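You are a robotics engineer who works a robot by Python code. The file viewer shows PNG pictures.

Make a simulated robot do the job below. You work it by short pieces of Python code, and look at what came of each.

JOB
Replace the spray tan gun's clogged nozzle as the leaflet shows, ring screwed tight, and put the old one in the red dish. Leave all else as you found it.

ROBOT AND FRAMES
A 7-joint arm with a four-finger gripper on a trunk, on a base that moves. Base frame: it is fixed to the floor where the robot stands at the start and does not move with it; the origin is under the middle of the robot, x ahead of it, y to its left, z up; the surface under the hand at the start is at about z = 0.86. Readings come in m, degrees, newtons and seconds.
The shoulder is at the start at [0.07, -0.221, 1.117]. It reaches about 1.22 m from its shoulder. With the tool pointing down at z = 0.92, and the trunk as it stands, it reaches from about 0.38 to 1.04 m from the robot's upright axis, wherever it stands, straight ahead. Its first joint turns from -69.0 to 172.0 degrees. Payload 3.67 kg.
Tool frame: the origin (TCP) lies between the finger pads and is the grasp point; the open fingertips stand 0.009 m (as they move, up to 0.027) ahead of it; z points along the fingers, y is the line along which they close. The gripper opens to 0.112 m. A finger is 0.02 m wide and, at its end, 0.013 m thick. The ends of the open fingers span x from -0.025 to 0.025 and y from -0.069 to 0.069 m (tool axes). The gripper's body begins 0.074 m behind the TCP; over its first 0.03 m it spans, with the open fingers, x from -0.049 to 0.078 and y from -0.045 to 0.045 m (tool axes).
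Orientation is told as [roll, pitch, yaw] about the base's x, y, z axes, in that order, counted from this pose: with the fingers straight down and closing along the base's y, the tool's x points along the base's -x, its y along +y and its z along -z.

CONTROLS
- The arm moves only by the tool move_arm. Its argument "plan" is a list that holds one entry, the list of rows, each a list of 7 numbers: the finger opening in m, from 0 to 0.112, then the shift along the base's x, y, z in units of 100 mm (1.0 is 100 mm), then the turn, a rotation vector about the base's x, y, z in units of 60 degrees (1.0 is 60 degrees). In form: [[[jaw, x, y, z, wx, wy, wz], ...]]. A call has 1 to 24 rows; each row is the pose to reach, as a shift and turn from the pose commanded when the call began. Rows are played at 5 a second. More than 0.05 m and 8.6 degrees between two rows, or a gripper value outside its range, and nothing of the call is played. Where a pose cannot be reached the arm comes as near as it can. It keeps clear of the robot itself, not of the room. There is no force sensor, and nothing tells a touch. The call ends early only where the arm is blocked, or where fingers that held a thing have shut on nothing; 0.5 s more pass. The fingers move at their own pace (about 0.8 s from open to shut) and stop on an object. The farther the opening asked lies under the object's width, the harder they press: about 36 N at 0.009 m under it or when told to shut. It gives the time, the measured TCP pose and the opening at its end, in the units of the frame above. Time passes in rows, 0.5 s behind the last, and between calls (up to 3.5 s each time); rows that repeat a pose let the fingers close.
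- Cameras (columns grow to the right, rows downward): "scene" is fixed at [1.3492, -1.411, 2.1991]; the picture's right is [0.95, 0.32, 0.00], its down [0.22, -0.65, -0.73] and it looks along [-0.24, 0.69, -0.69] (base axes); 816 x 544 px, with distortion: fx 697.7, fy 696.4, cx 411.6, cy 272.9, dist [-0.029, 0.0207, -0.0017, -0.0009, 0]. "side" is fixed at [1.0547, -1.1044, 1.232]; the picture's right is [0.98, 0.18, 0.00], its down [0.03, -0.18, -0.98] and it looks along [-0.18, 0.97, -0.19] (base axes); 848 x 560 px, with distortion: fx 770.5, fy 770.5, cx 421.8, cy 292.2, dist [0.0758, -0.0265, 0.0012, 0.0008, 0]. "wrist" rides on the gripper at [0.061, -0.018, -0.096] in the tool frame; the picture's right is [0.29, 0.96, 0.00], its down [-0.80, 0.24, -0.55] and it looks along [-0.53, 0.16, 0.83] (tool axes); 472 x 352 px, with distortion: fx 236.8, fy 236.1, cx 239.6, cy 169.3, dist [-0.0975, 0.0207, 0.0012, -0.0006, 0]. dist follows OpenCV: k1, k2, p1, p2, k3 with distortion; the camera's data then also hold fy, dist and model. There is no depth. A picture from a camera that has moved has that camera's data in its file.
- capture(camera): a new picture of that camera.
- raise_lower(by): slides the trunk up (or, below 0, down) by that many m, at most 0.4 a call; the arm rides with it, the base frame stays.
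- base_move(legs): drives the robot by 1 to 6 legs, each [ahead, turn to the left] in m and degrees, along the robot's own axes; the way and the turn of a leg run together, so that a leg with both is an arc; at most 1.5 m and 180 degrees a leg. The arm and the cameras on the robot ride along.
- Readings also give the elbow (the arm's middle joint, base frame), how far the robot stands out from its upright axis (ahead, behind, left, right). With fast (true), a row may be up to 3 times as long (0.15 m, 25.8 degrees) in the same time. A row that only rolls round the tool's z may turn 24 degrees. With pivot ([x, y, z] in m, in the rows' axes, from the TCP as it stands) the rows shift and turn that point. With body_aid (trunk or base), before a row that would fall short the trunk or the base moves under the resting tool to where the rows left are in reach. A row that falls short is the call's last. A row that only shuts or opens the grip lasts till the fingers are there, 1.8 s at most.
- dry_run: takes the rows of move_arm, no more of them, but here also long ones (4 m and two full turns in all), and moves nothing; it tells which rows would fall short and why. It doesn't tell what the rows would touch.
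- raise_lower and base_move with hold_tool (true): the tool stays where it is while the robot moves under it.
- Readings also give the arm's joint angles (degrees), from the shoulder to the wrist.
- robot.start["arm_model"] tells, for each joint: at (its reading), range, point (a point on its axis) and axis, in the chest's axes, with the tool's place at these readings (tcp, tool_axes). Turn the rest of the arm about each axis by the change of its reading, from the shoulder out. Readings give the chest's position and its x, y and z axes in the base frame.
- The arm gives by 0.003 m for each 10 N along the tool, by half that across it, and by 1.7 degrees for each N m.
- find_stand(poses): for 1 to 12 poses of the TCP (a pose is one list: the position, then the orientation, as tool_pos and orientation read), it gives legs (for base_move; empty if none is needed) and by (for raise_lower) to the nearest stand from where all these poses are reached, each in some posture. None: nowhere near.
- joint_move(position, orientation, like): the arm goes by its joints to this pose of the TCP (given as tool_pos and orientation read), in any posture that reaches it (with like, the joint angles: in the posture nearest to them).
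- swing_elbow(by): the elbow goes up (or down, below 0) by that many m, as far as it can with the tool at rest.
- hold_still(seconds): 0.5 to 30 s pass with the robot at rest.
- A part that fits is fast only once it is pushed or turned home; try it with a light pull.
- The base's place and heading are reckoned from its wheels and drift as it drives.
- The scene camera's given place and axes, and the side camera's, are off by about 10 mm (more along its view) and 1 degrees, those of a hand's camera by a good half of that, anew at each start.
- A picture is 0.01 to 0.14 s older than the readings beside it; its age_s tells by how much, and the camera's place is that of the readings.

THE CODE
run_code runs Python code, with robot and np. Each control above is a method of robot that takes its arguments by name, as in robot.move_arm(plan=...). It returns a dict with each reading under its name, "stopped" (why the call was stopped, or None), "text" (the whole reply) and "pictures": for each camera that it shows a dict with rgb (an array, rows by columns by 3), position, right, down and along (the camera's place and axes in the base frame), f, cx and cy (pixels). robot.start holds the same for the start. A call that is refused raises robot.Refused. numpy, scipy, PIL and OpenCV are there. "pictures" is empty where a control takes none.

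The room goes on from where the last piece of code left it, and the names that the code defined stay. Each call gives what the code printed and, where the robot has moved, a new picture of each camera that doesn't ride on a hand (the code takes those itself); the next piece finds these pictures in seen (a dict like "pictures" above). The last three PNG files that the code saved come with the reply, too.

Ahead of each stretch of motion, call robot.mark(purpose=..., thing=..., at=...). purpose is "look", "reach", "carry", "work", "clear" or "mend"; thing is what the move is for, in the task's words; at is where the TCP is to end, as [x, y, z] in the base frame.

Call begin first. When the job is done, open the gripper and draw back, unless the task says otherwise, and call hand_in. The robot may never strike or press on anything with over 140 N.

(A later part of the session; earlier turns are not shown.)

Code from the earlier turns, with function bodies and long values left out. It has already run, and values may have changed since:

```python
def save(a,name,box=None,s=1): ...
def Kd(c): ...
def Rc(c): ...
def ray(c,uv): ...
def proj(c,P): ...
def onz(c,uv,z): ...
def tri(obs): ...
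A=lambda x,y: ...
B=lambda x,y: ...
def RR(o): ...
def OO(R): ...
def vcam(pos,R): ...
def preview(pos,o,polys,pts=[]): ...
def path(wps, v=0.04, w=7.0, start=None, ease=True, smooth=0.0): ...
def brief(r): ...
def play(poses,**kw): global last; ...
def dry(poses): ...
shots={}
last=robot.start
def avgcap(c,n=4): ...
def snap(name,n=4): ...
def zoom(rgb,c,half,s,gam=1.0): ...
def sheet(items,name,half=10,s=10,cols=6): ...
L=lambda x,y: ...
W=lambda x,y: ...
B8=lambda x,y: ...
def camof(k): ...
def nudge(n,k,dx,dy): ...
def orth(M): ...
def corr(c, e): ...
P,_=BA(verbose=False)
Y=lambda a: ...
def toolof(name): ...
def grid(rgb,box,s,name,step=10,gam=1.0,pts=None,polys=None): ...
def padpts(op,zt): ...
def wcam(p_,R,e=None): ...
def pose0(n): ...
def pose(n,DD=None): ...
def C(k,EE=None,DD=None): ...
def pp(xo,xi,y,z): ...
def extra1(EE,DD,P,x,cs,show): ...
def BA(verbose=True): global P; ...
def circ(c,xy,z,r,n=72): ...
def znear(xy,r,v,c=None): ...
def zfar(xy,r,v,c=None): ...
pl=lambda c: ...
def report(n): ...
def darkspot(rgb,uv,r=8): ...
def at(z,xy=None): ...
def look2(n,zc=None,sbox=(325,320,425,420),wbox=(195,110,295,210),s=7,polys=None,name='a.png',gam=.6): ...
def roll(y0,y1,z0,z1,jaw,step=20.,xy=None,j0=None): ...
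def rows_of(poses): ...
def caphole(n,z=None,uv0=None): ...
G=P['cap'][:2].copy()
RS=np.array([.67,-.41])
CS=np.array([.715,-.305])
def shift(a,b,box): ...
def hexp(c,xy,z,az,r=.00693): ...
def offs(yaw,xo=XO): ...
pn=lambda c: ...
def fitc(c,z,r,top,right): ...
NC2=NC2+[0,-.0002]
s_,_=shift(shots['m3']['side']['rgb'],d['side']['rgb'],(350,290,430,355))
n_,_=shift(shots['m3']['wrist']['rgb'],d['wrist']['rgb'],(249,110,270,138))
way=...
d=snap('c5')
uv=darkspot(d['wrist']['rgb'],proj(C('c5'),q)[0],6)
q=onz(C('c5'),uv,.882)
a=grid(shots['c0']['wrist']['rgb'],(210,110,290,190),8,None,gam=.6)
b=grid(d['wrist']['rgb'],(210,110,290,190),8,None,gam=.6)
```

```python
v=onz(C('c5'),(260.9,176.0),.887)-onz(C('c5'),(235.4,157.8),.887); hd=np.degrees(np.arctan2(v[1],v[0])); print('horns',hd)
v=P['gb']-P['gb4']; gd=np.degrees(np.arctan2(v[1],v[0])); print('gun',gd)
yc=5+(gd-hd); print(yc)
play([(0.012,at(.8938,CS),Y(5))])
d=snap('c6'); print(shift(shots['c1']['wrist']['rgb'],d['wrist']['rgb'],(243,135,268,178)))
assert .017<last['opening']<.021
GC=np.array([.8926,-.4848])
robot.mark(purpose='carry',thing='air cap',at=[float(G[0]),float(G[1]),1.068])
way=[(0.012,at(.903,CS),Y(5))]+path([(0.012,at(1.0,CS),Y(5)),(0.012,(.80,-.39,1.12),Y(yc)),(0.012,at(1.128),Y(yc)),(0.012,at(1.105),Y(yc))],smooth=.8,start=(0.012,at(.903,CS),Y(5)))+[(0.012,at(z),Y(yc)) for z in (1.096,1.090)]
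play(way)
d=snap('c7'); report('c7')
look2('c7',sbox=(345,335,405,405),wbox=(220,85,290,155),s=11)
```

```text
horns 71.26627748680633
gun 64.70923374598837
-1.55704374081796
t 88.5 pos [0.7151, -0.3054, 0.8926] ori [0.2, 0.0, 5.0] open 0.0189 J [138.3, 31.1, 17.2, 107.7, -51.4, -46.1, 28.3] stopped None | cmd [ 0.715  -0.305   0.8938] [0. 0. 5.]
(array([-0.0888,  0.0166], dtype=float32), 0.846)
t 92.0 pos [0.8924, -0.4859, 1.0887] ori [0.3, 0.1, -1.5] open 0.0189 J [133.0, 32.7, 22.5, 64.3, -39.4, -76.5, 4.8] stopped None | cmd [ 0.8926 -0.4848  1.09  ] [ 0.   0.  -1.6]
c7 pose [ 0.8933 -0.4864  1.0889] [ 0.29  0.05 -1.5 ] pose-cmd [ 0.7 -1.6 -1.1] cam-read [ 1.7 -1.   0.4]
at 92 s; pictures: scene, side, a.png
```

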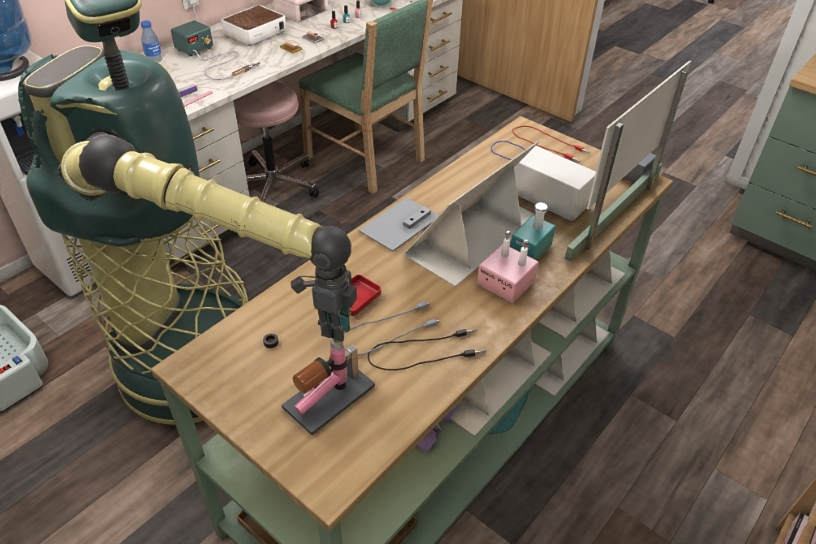

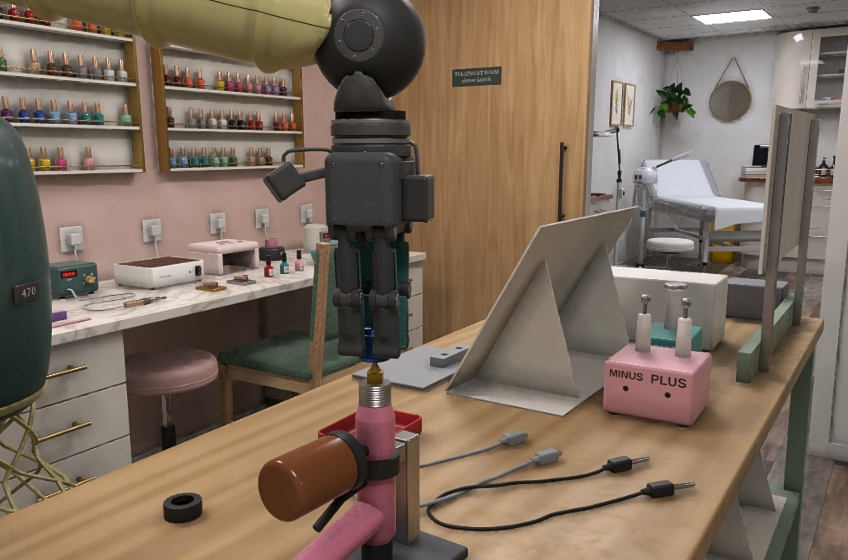

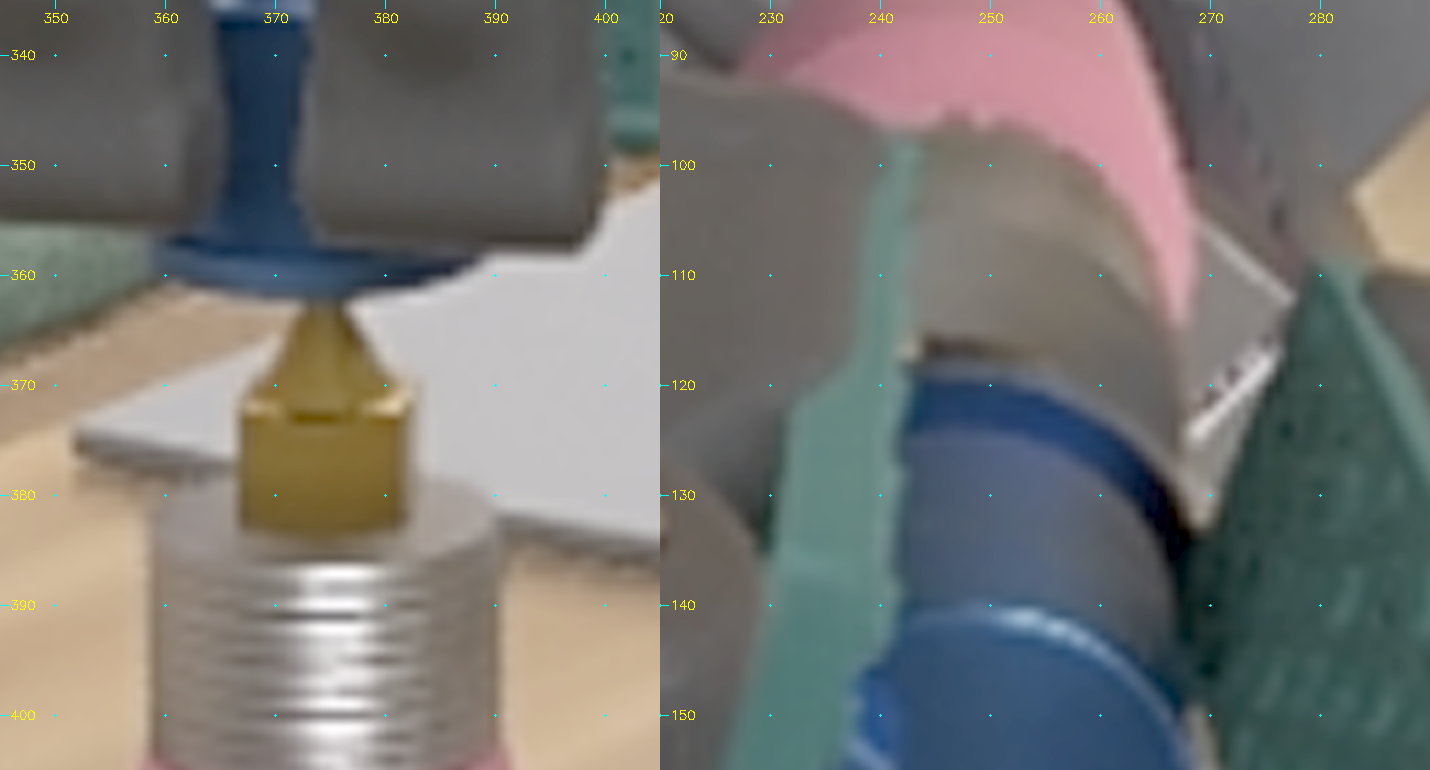

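```python
c=C('c7'); p_,R=pose('c7')
zb_=znear(G,.0132,362.3); print('cap bottom',zb_,p_[2]-zb_)
dzz=(p_[2]-.0328)-zb_
b=fitc(c,1.035+dzz,.0135,105.5,267.8)
uv=darkspot(shots['c7']['wrist']['rgb'],(247,160.4),5.5); t_=onz(c,uv,p_[2]-.0115)
print(uv,(b-t_[:2])*1000)
pc=lambda c:[circ(c,G,1.035,.0135),circ(c,G,1.017,.0135),proj(c,[P['pC'],P['pB'],P['pA']])]
grid(shots['c7']['wrist']['rgb'],(215,60,305,150),10,'a.png',polys=pc(c),gam=.7)
print((at(t_[2],G)-t_)*1000)
```

```text
cap bottom 1.055561949853795 0.033326999610762575
[247.531  160.0308] [-0.069   0.7076]
[-0.2989  0.8635  0.    ]
at 92 s; pictures: a.png
```

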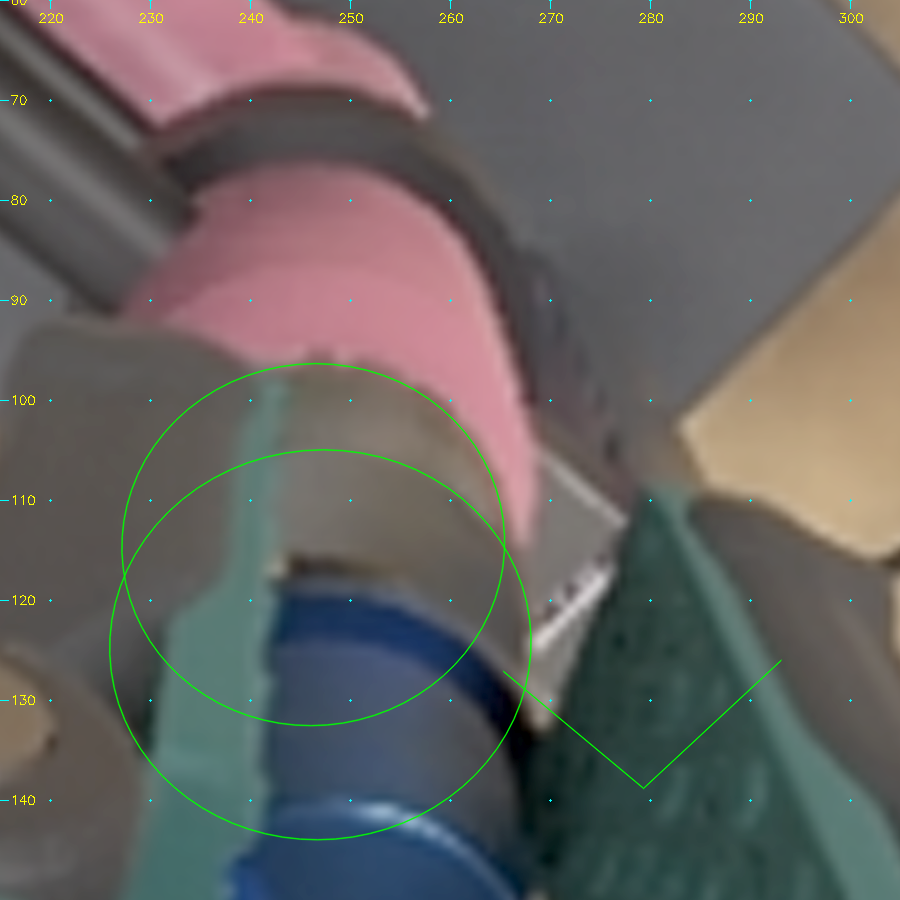

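```python
GC=np.array([.8926,-.4843])
play([(0.012,at(z),Y(yc)) for z in (1.085,1.080,1.075,1.071,1.068,1.0655)])
d=snap('c8'); report('c8')
look2('c8',sbox=(345,335,405,405),wbox=(215,105,285,175),s=11)
look2('c1',sbox=(345,335,405,405),wbox=(215,105,285,175),s=11,name='b.png')
```

```text
t 93.3 pos [0.8915, -0.4831, 1.069] ori [0.2, 0.0, -1.6] open 0.0189 J [132.2, 32.8, 22.0, 65.6, -39.5, -74.4, 5.2] stopped None | cmd [ 0.8926 -0.4843  1.0655] [ 0.   0.  -1.6]
c8 pose [ 0.8918 -0.4835  1.0689] [ 0.17 -0.02 -1.57] pose-cmd [-0.8  0.8  3.4] cam-read [ 0.6 -0.9 -0.2]
at 93 s; pictures: scene, side, a.png, b.png
```

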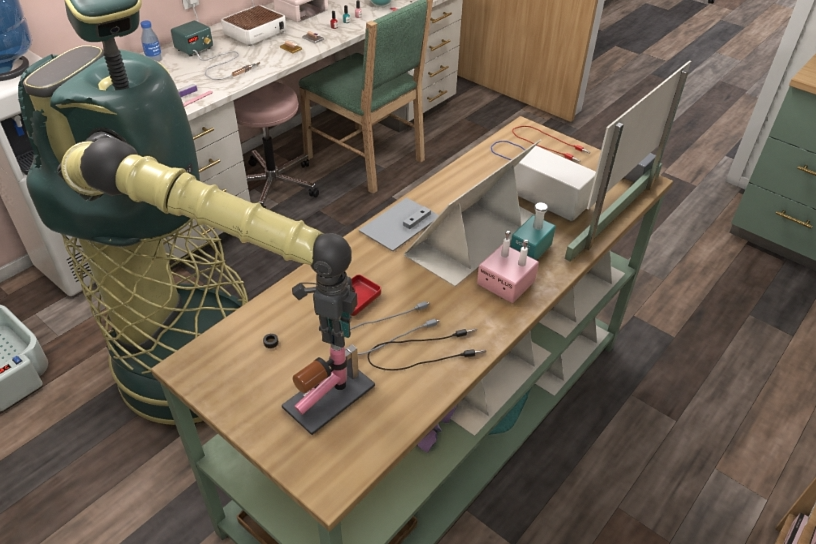

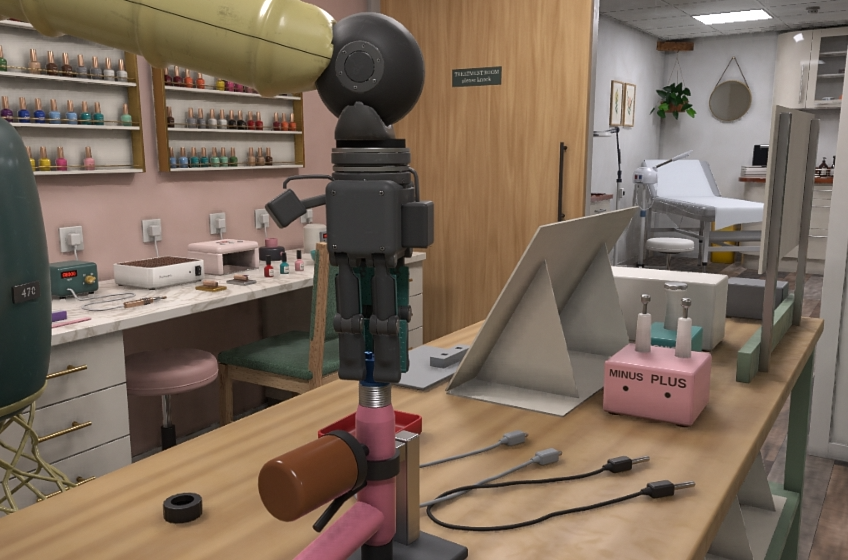

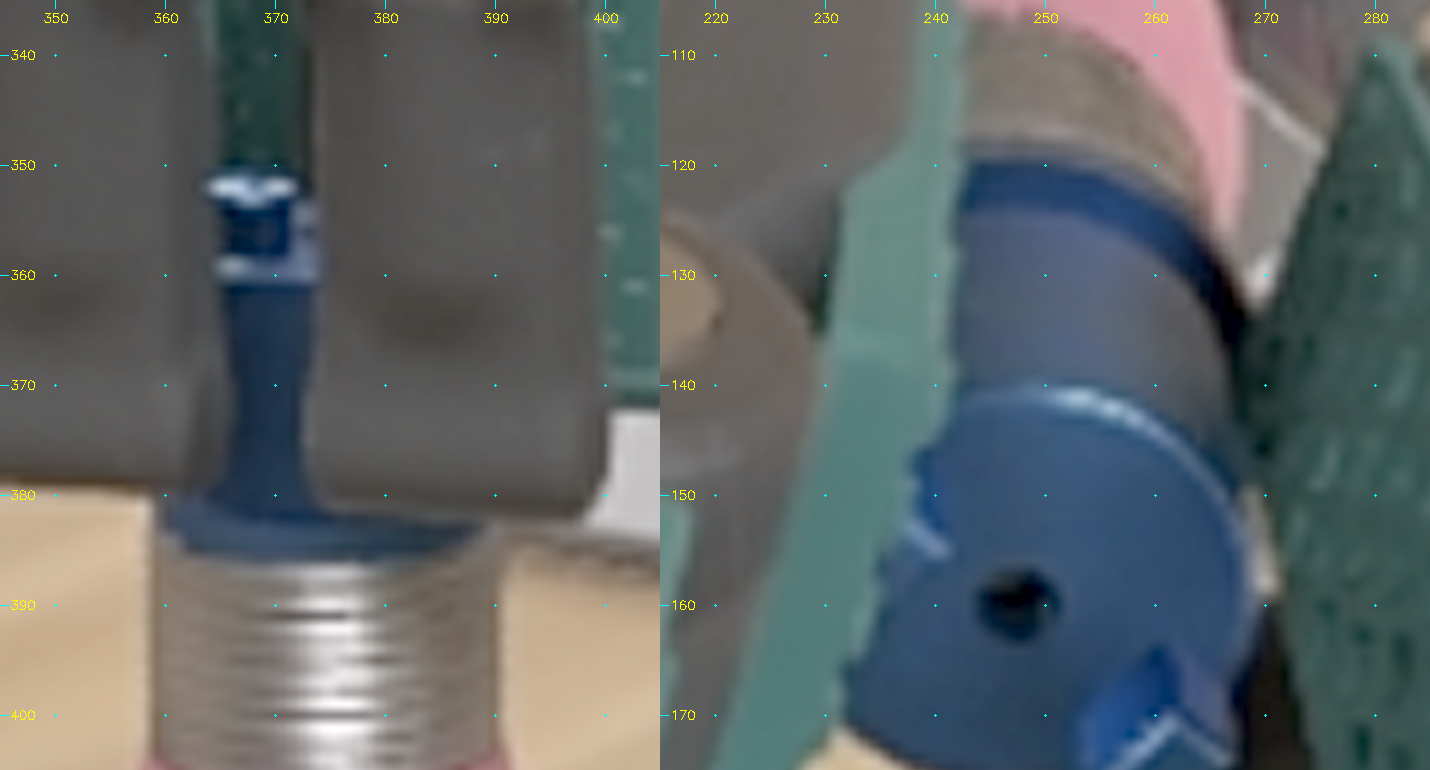

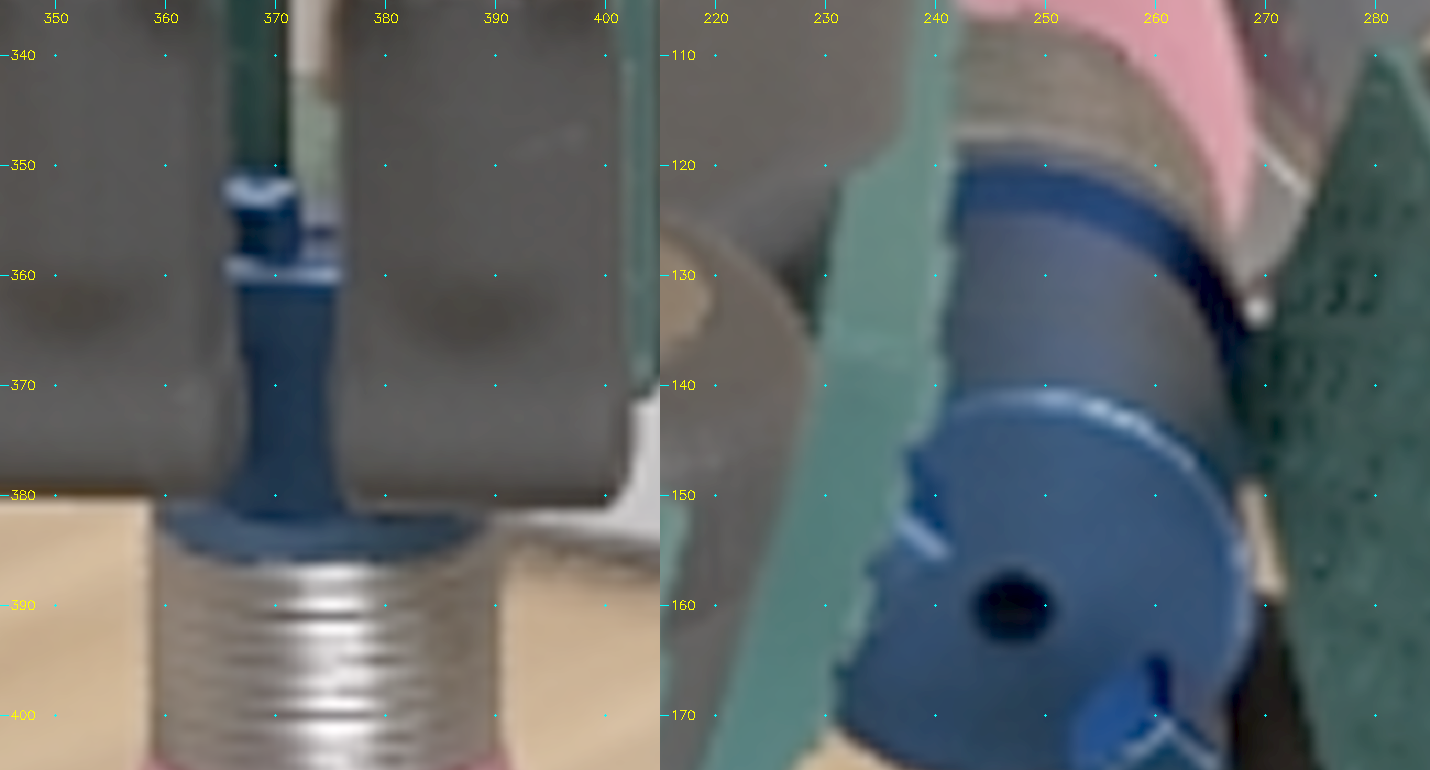

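```python
print('gun c1->c8',shift(shots['c1']['wrist']['rgb'],shots['c8']['wrist']['rgb'],(244,100,266,117)))
GC=np.array([.8927,-.4854])
robot.mark(purpose='work',thing='air cap',at=[float(G[0]),float(G[1]),1.068])
play([(0.012,at(1.0685),Y(yc)),(0.012,at(1.0675),Y(yc)),(0.012,at(1.064),Y(yc))])
d=snap('c9'); report('c9')
print('gun c8->c9',shift(shots['c8']['wrist']['rgb'],d['wrist']['rgb'],(244,100,266,117)),'hand',shift(shots['c8']['side']['rgb'],d['side']['rgb'],(335,300,410,375)))
play([(0.012,at(1.068),Y(yc)),(0.012,at(1.0700),Y(yc))])
d=snap('c10'); report('c10')
print('gun c9->c10',shift(shots['c9']['wrist']['rgb'],d['wrist']['rgb'],(244,100,266,117)),'hand',shift(shots['c9']['side']['rgb'],d['side']['rgb'],(335,300,410,375)))
look2('c9',sbox=(345,335,405,405),wbox=(215,105,285,175),s=11)
look2('c10',sbox=(345,335,405,405),wbox=(215,105,285,175),s=11,name='b.png')
```

```text
gun c1->c8 (array([-0.5795,  0.0367], dtype=float32), 0.989)
t 94.2 pos [0.8917, -0.4834, 1.069] ori [0.3, 0.0, -1.6] open 0.0189 J [132.2, 32.7, 21.9, 65.5, -39.4, -74.4, 5.1] stopped None | cmd [ 0.8927 -0.4854  1.064 ] [ 0.   0.  -1.6]
c9 pose [ 0.892  -0.4838  1.0689] [ 0.22 -0.03 -1.56] pose-cmd [-0.7  1.6  4.9] cam-read [ 0.6 -0.9 -0.2]
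gun c8->c9 (array([ 0.3305, -0.2454], dtype=float32), 0.995) hand (array([0.201 , 0.1351], dtype=float32), 0.995)
t 94.9 pos [0.8919, -0.4862, 1.0692] ori [0.2, 0.2, -1.6] open 0.0189 J [132.3, 32.8, 21.8, 65.4, -39.2, -74.6, 5.0] stopped None | cmd [ 0.8927 -0.4854  1.07  ] [ 0.   0.  -1.6]
c10 pose [ 0.8923 -0.4858  1.0693] [ 0.22  0.1  -1.58] pose-cmd [-0.4 -0.4 -0.7] cam-read [0.8 0.8 0.3]
gun c9->c10 (array([1.2642, 0.2092], dtype=float32), 0.992) hand (array([-0.7996, -0.3656], dtype=float32), 0.991)
at 95 s; pictures: scene, side, a.png, b.png
```

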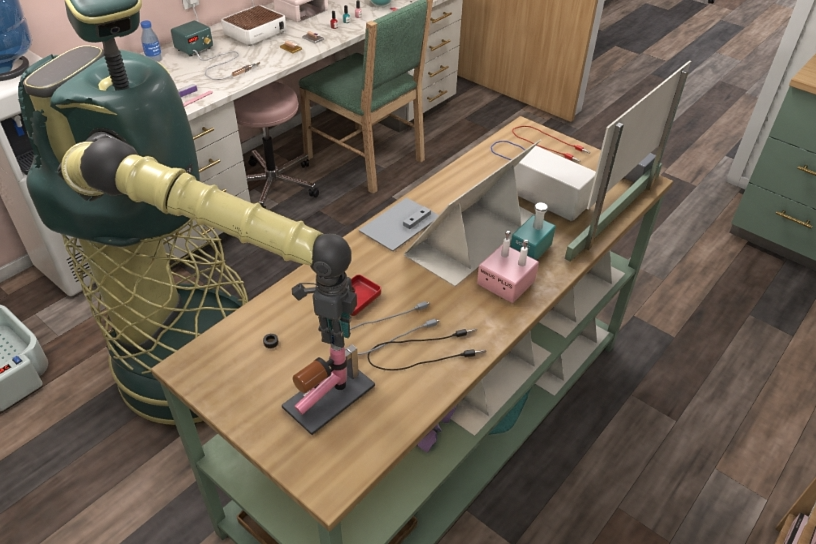

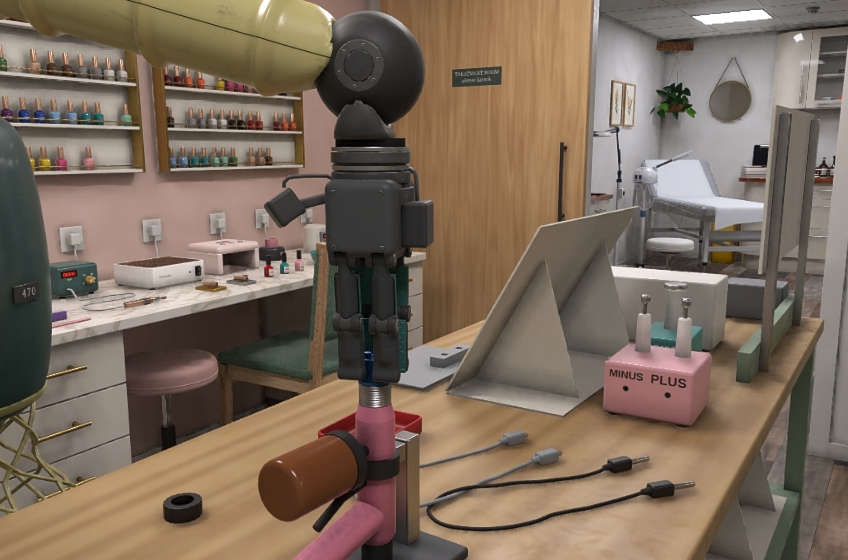

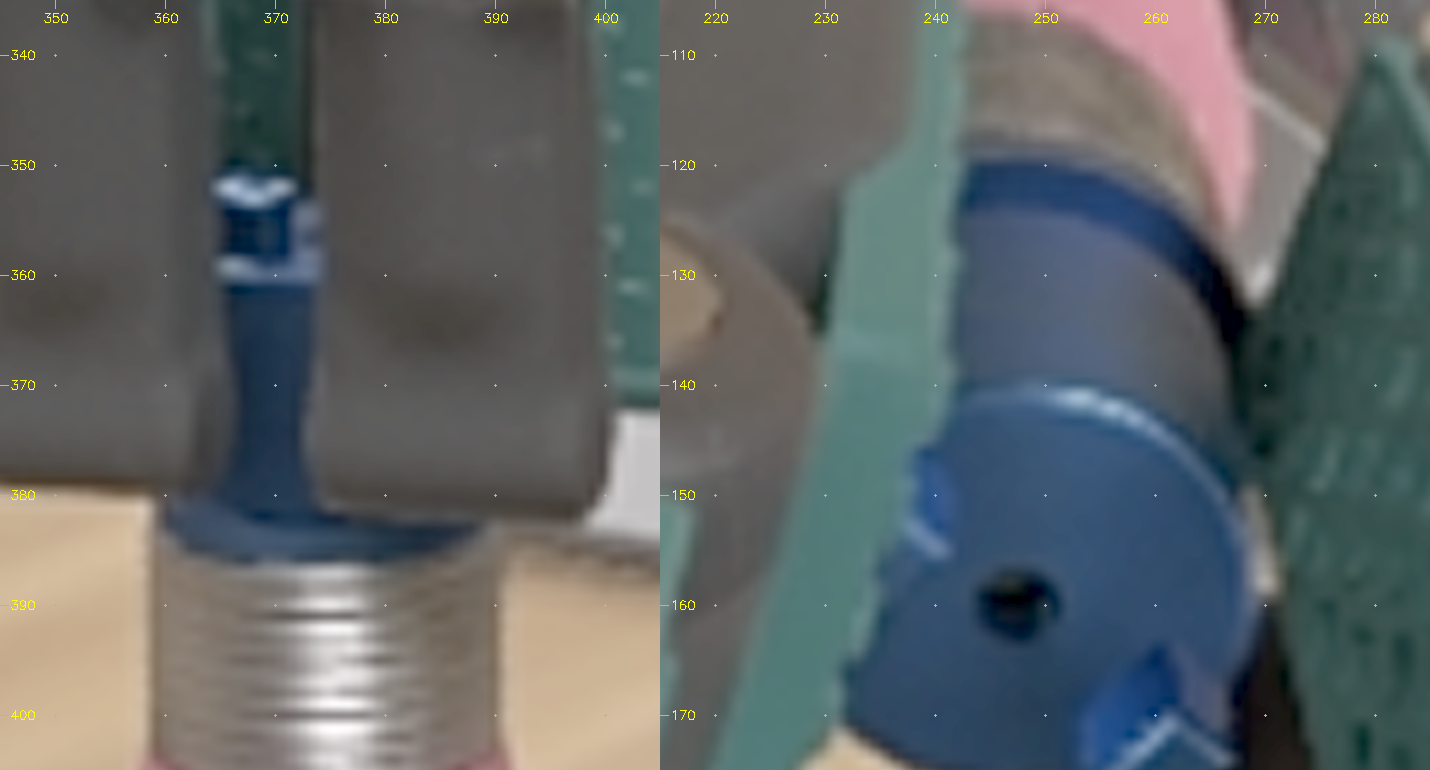

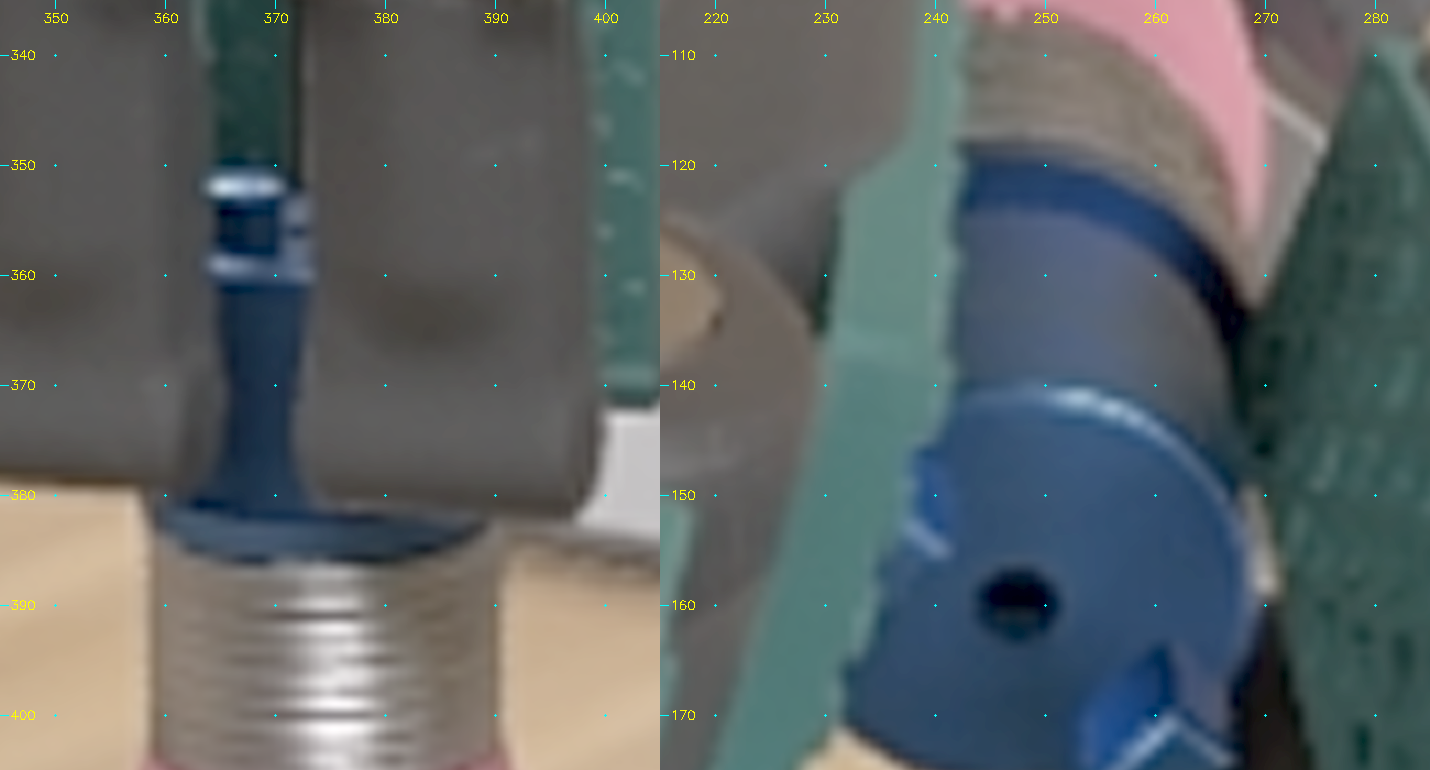

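```python
play([(0.012,at(1.0675),Y(yc)),(0.012,at(1.0645),Y(yc))])
d=snap('c11'); report('c11')
print('gun c10->c11',shift(shots['c10']['wrist']['rgb'],d['wrist']['rgb'],(244,100,266,117)),'hand',shift(shots['c10']['side']['rgb'],d['side']['rgb'],(335,300,410,375)))
robot.mark(purpose='clear',thing='air cap',at=[float(G[0]),float(G[1]),1.11])
play([(0.012,at(1.068),Y(yc)),(0.04,at(1.068),Y(yc)),(0.044,at(1.072),Y(yc)),(0.05,at(1.09),Y(yc)),(0.056,at(1.11),Y(yc))])
d=snap('c12'); report('c12')
look2('c12',sbox=(345,335,405,405),wbox=(215,85,285,155),s=11)
uv=caphole('c12')
a=grid(shots['r0']['side']['rgb'],(355,340,395,390),12,None,step=5,gam=.6); b=grid(shots['r14']['side']['rgb'],(355,340,395,390),12,None,step=5,gam=.6); c=grid(d['side']['rgb'],(355,340,395,390),12,None,step=5,gam=.6); save(np.hstack([a,b,c]),'b.png')
```

```text
t 95.5 pos [0.8916, -0.4844, 1.0693] ori [0.1, 0.1, -1.6] open 0.0189 J [132.1, 33.2, 22.6, 65.6, -40.1, -74.6, 5.5] stopped None | cmd [ 0.8927 -0.4854  1.0645] [ 0.   0.  -1.6]
c11 pose [ 0.892  -0.4845  1.0694] [ 0.16  0.03 -1.57] pose-cmd [-0.7  0.9  4.9] cam-read [ 0.8 -0.3  0.1]
gun c10->c11 (array([-0.6047,  1.1177], dtype=float32), 0.994) hand (array([-0.2109,  0.6189], dtype=float32), 0.993)
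t 97.2 pos [0.8927, -0.4856, 1.1086] ori [0.2, 0.0, -1.6] open 0.0558 J [133.7, 32.1, 22.4, 63.3, -38.9, -77.9, 4.5] stopped None | cmd [ 0.8927 -0.4854  1.11  ] [ 0.   0.  -1.6]
c12 pose [ 0.8936 -0.4858  1.1093] [ 0.21 -0.01 -1.64] pose-cmd [ 0.9 -0.4 -0.7] cam-read [ 1.8 -0.4  1.5]
hole [246.2902 124.389 ] [ 0.8925 -0.4857  1.0563] rel tcp [ -1.1   0.1 -53.1]
at 97 s; pictures: scene, side, a.png, b.png
```

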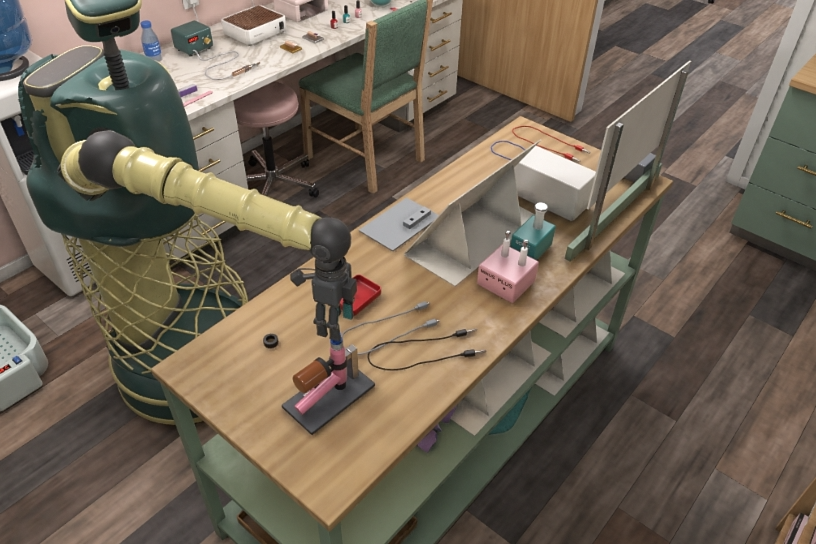

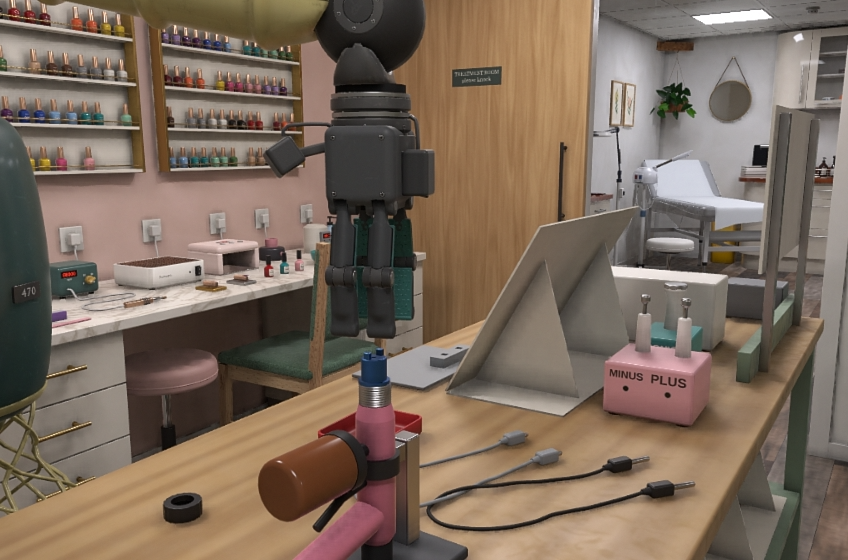

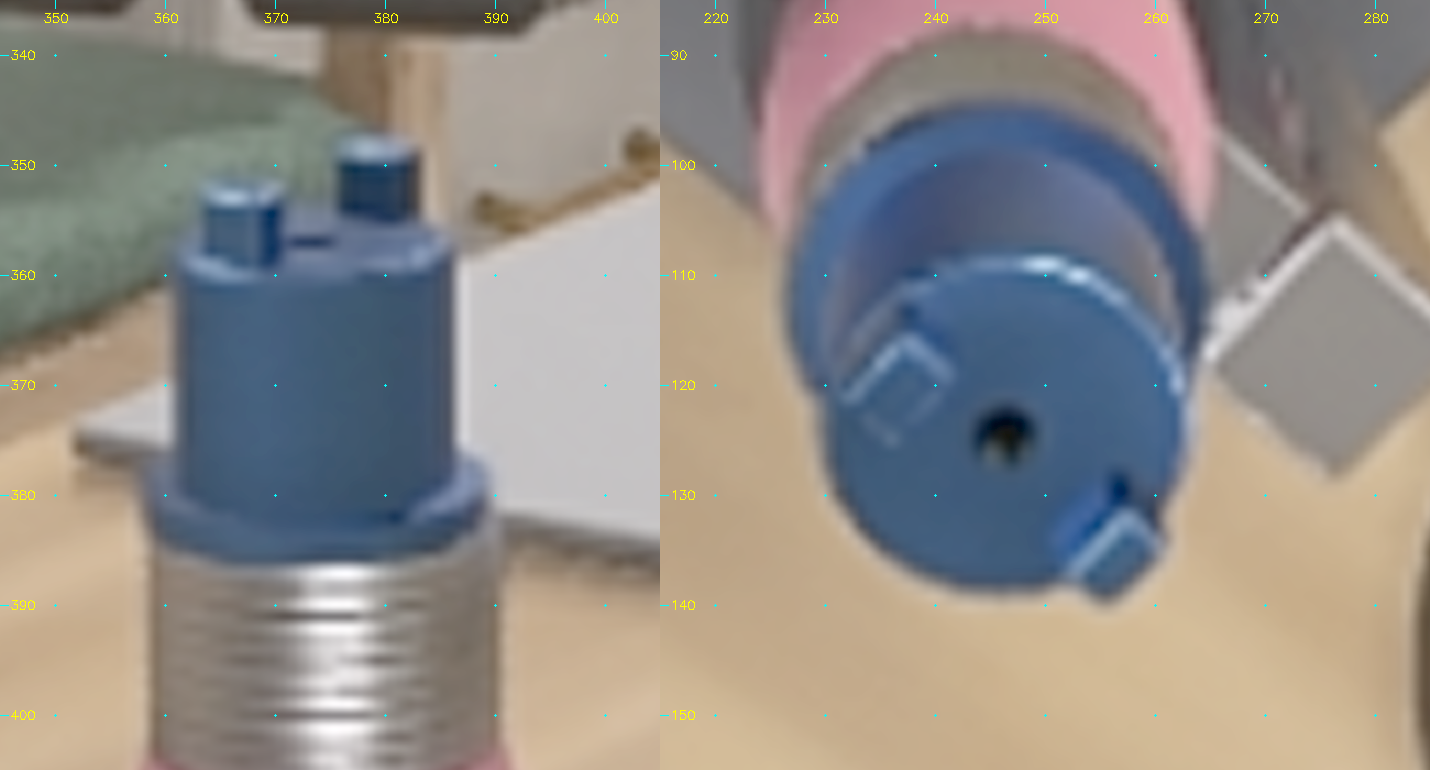

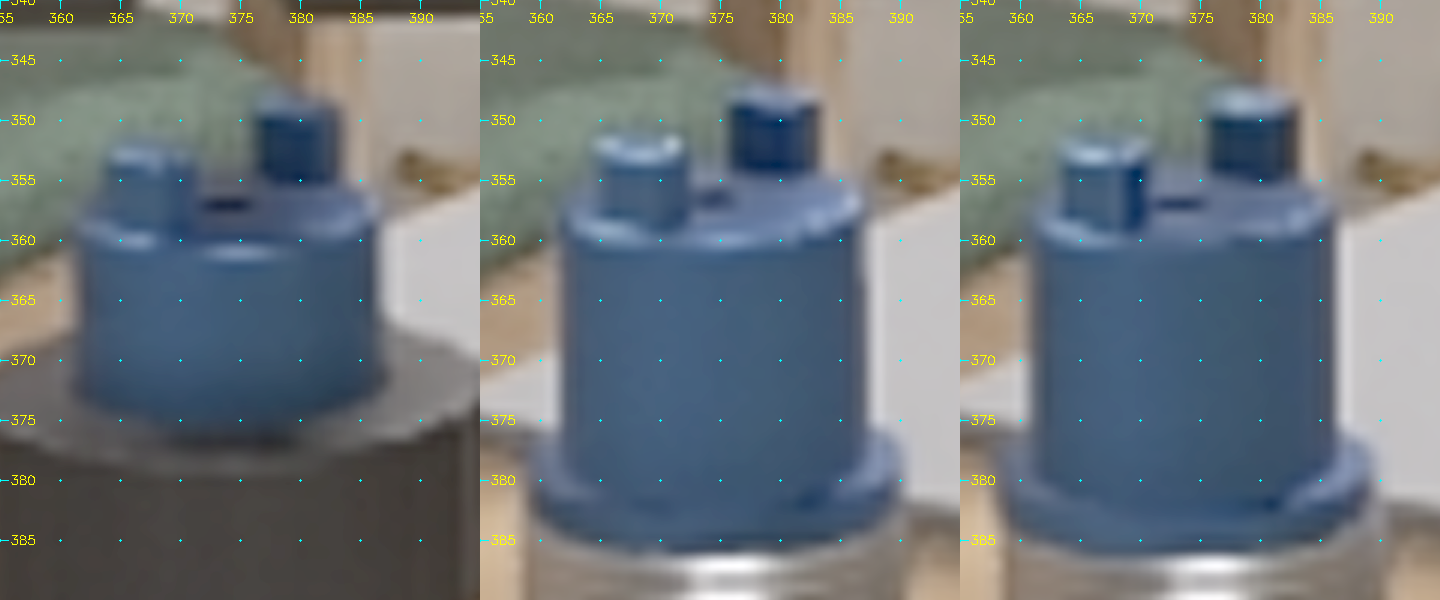

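```python
from scipy.ndimage import map_coordinates
def outline(c,rgb,xy,z,r0,r1,angs,chan=0):
    rs=np.linspace(r0,r1,60); out=[]
    for a in angs:
        u=proj(c,np.c_[xy[0]+rs*np.cos(a),xy[1]+rs*np.sin(a),np.full(60,z)])
        g=map_coordinates(rgb[...,chan].astype(float),[u[:,1],u[:,0]],order=3); dg=np.abs(np.gradient(g)); k=dg.argmax(); s=slice(max(0,k-6),k+7)
        out.append((rs[s]*dg[s]**2).sum()/(dg[s]**2).sum())
    return np.array(out)
c=C('r17'); q=onz(c,(244,126.3),.8767); print(q)
an=np.radians(np.arange(-70,112,1.5)); rr=outline(c,shots['r17']['wrist']['rgb'],q,.8767,.015,.022,an)
for n in (12,14,15,16,17,18,19,20,22,24):
    M=np.c_[np.ones_like(an),np.cos(an),np.sin(an),np.cos(n*an),np.sin(n*an)]; x=np.linalg.lstsq(M,rr,rcond=None)[0]; print(n,(x[:3]*1000).round(2),(np.hypot(*x[3:])*1000).round(3),(np.degrees(np.arctan2(x[4],x[3]))/n).round(1))
v=onz(C('c12'),(256.3,135.6),1.0615)-onz(C('c12'),(236.7,120.4),1.0615); print('horns',np.degrees(np.arctan2(v[1],v[0])))
```

```text
[ 0.6713 -0.4116  0.8767]
12 [18.36 -0.09  0.1 ] 0.029 -7.8
14 [18.37 -0.1   0.09] 0.02 -4.5
15 [18.38 -0.11  0.09] 0.078 -0.9
16 [18.36 -0.09  0.09] 0.018 -1.9
17 [18.39 -0.12  0.09] 0.18 -8.4
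18 [18.35 -0.08  0.11] 0.278 -6.8
19 [18.35 -0.08  0.1 ] 0.155 -5.2
20 [18.36 -0.09  0.09] 0.037 2.6
22 [18.36 -0.1   0.09] 0.016 -1.7
24 [18.36 -0.09  0.09] 0.018 5.0
horns 64.95106667510477
at 97 s; pictures: none, as the robot has not moved
```

```python
RS2=np.array([.6707,-.4107])
way=path([(0.056,(.77,-.445,1.10),Y(62)),(0.056,at(1.0,RS2),Y(135)),(0.056,at(.925,RS2),Y(165))],smooth=2,w=8.3)+[(0.056,at(z,RS2),Y(165)) for z in (.905,.893,.890)]
t=robot.dry_run(plan=[rows_of(way[:24])])['text']; print(len(way),t)
if len(way)>24:
    way=path([(0.056,(.77,-.445,1.10),Y(62)),(0.056,at(1.0,RS2),Y(135)),(0.056,at(.918,RS2),Y(165))],smooth=2,w=8.4)+[(0.056,at(z,RS2),Y(165)) for z in (.903,.893,.890)]
print(len(way))
if 'every row' in t:
    robot.mark(purpose='reach',thing='ring',at=[.671,-.411,.890])
    play(way)
    d=snap('t0'); report('t0')
    c=C('t0'); p_,R=pose('t0')
    an=np.radians(np.arange(-70,112,1.5)+160); rr=outline(c,d['wrist']['rgb'],q,.8767,.0145,.0225,an)
    M=np.c_[np.ones_like(an),np.cos(an),np.sin(an),np.cos(18*an),np.sin(18*an)]; x=np.linalg.lstsq(M,rr,rcond=None)[0]; print(x*1000,'ring - tcp',(q[:2]+x[1:3]-p_[:2])*1000)
    u=proj(C('side'),at(.87,RS))[0].round(); 
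    look2('t0',sbox=(u[0]-55,u[1]-85,u[0]+55,u[1]+25),wbox=(195,90,295,200))
```

```text
25 every row is in reach
24
t 102.3 pos [0.6726, -0.4111, 0.8908] ori [-0.1, -0.2, 165.1] open 0.0558 J [133.3, 58.9, 33.3, 110.6, -75.3, -67.0, -127.1] stopped None | cmd [ 0.6707 -0.4107  0.89  ] [  0.   0. 165.]
t0 pose [ 0.6723 -0.4103  0.8909] [ -0.05  -0.19 165.11] pose-cmd [1.6 0.4 0.9] cam-read [-0.6  1.6  0.2]
[18.2794  1.0351  1.0739 -0.1829 -0.056 ] ring - tcp [ 0.0198 -0.1979]
at 102 s; pictures: scene, side, a.png
```

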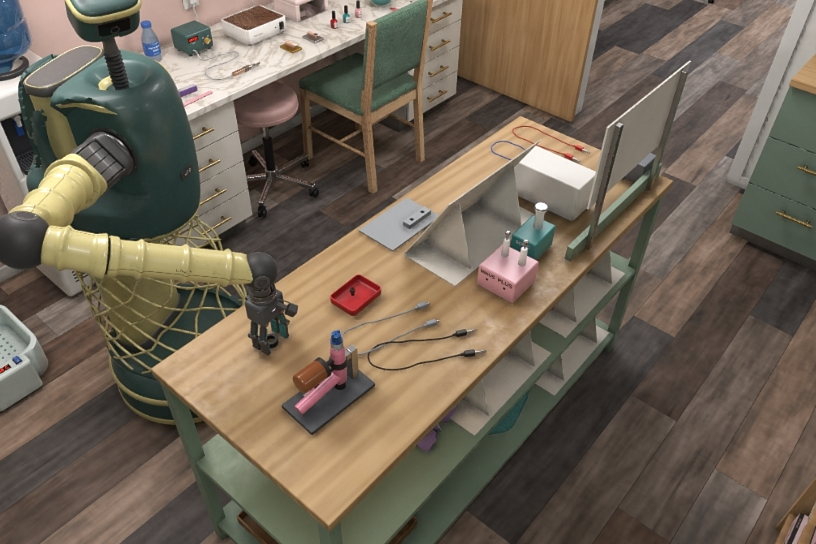

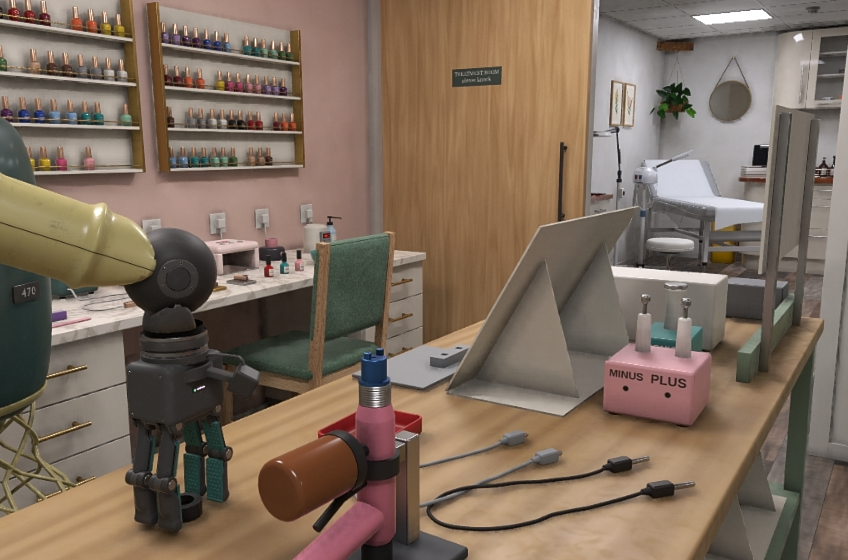

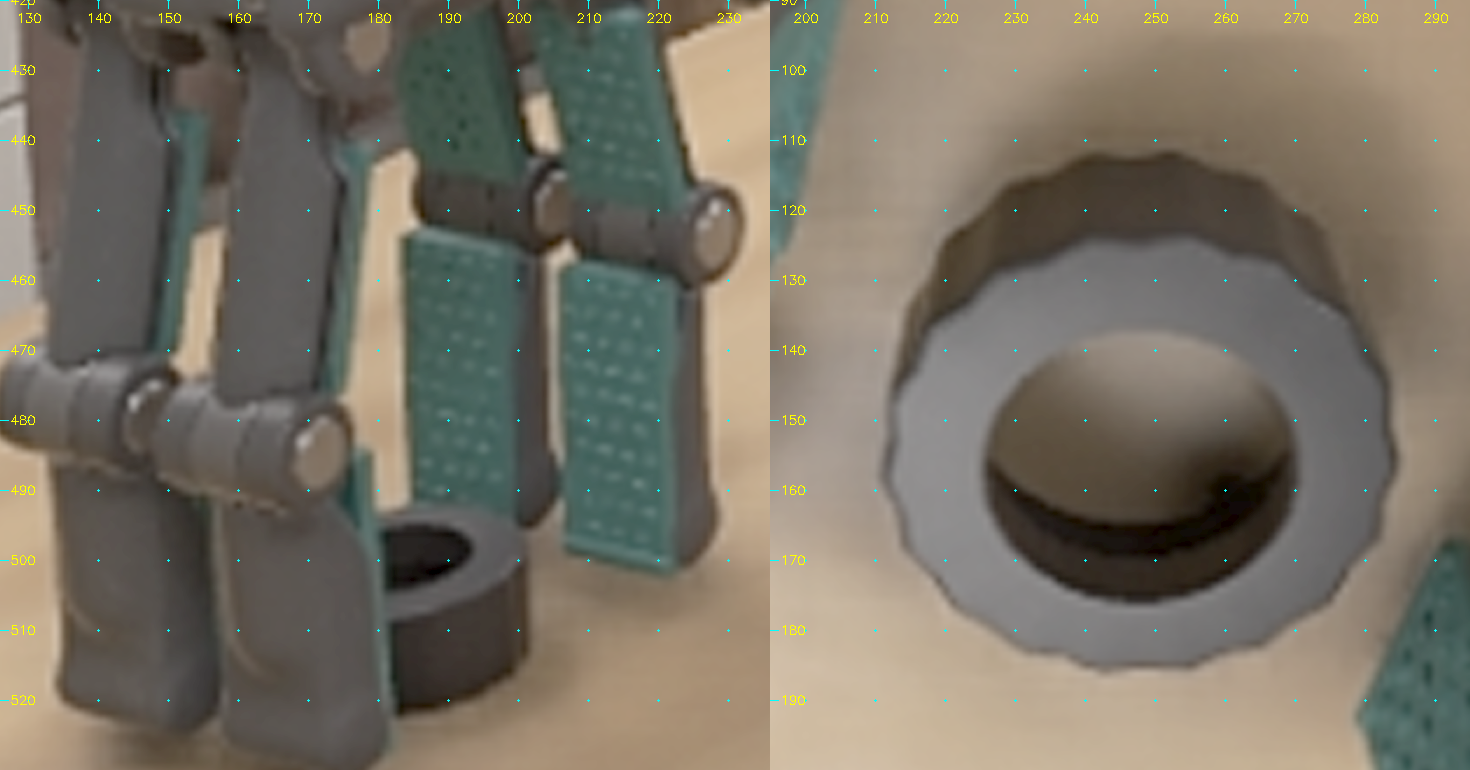

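```python
play([(0.024,at(.8897,RS2),Y(165))])
assert .034<last['opening']<.038
d=snap('t1')
GC=np.array([.8923,-.4847])
robot.mark(purpose='carry',thing='ring',at=[float(G[0]),float(G[1]),1.064])
way=[(0.024,at(.90,RS2),Y(165))]+path([(0.024,at(1.0,RS2),Y(165)),(0.024,(.78,-.447,1.125),Y(165)),(0.024,at(1.132),Y(165)),(0.024,at(1.108),Y(165))],smooth=.8,start=(0.024,at(.90,RS2),Y(165)))+[(0.024,at(z),Y(165)) for z in (1.099,1.091,1.086)]
t=robot.dry_run(plan=[rows_of(way)])['text']; print(len(way),t)
assert 'every row' in t
play(way)
d=snap('t2'); report('t2')
pc=lambda c:[circ(c,G,1.035,.0135),circ(c,G,1.017,.0135),circ(c,G,1.0563,.0107)]
look2('t2',sbox=(335,315,415,405),wbox=(207,95,287,185),s=9,polys=pc)
p_,R=pose('t2'); print((G-p_[:2])*1000)
```

```text
t 103.2 pos [0.6725, -0.4111, 0.8913] ori [-0.1, -0.1, 165.1] open 0.0357 J [133.4, 58.9, 33.3, 110.6, -75.3, -67.0, -127.2] stopped None | cmd [ 0.6707 -0.4107  0.8897] [  0.   0. 165.]
16 every row is in reach
t 106.9 pos [0.8922, -0.4846, 1.0856] ori [-0.1, -0.1, 165.1] open 0.0357 J [126.0, 41.3, 43.7, 64.8, -57.4, -84.4, -154.1] stopped None | cmd [ 0.8923 -0.4847  1.086 ] [  0.   0. 165.]
t2 pose [ 0.8924 -0.4846  1.0867] [ -0.07  -0.14 165.08] pose-cmd [0.1 0.1 0.7] cam-read [0.5 0.1 2.2]
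[ 0.5093 -0.9419]
at 107 s; pictures: scene, side, a.png
```

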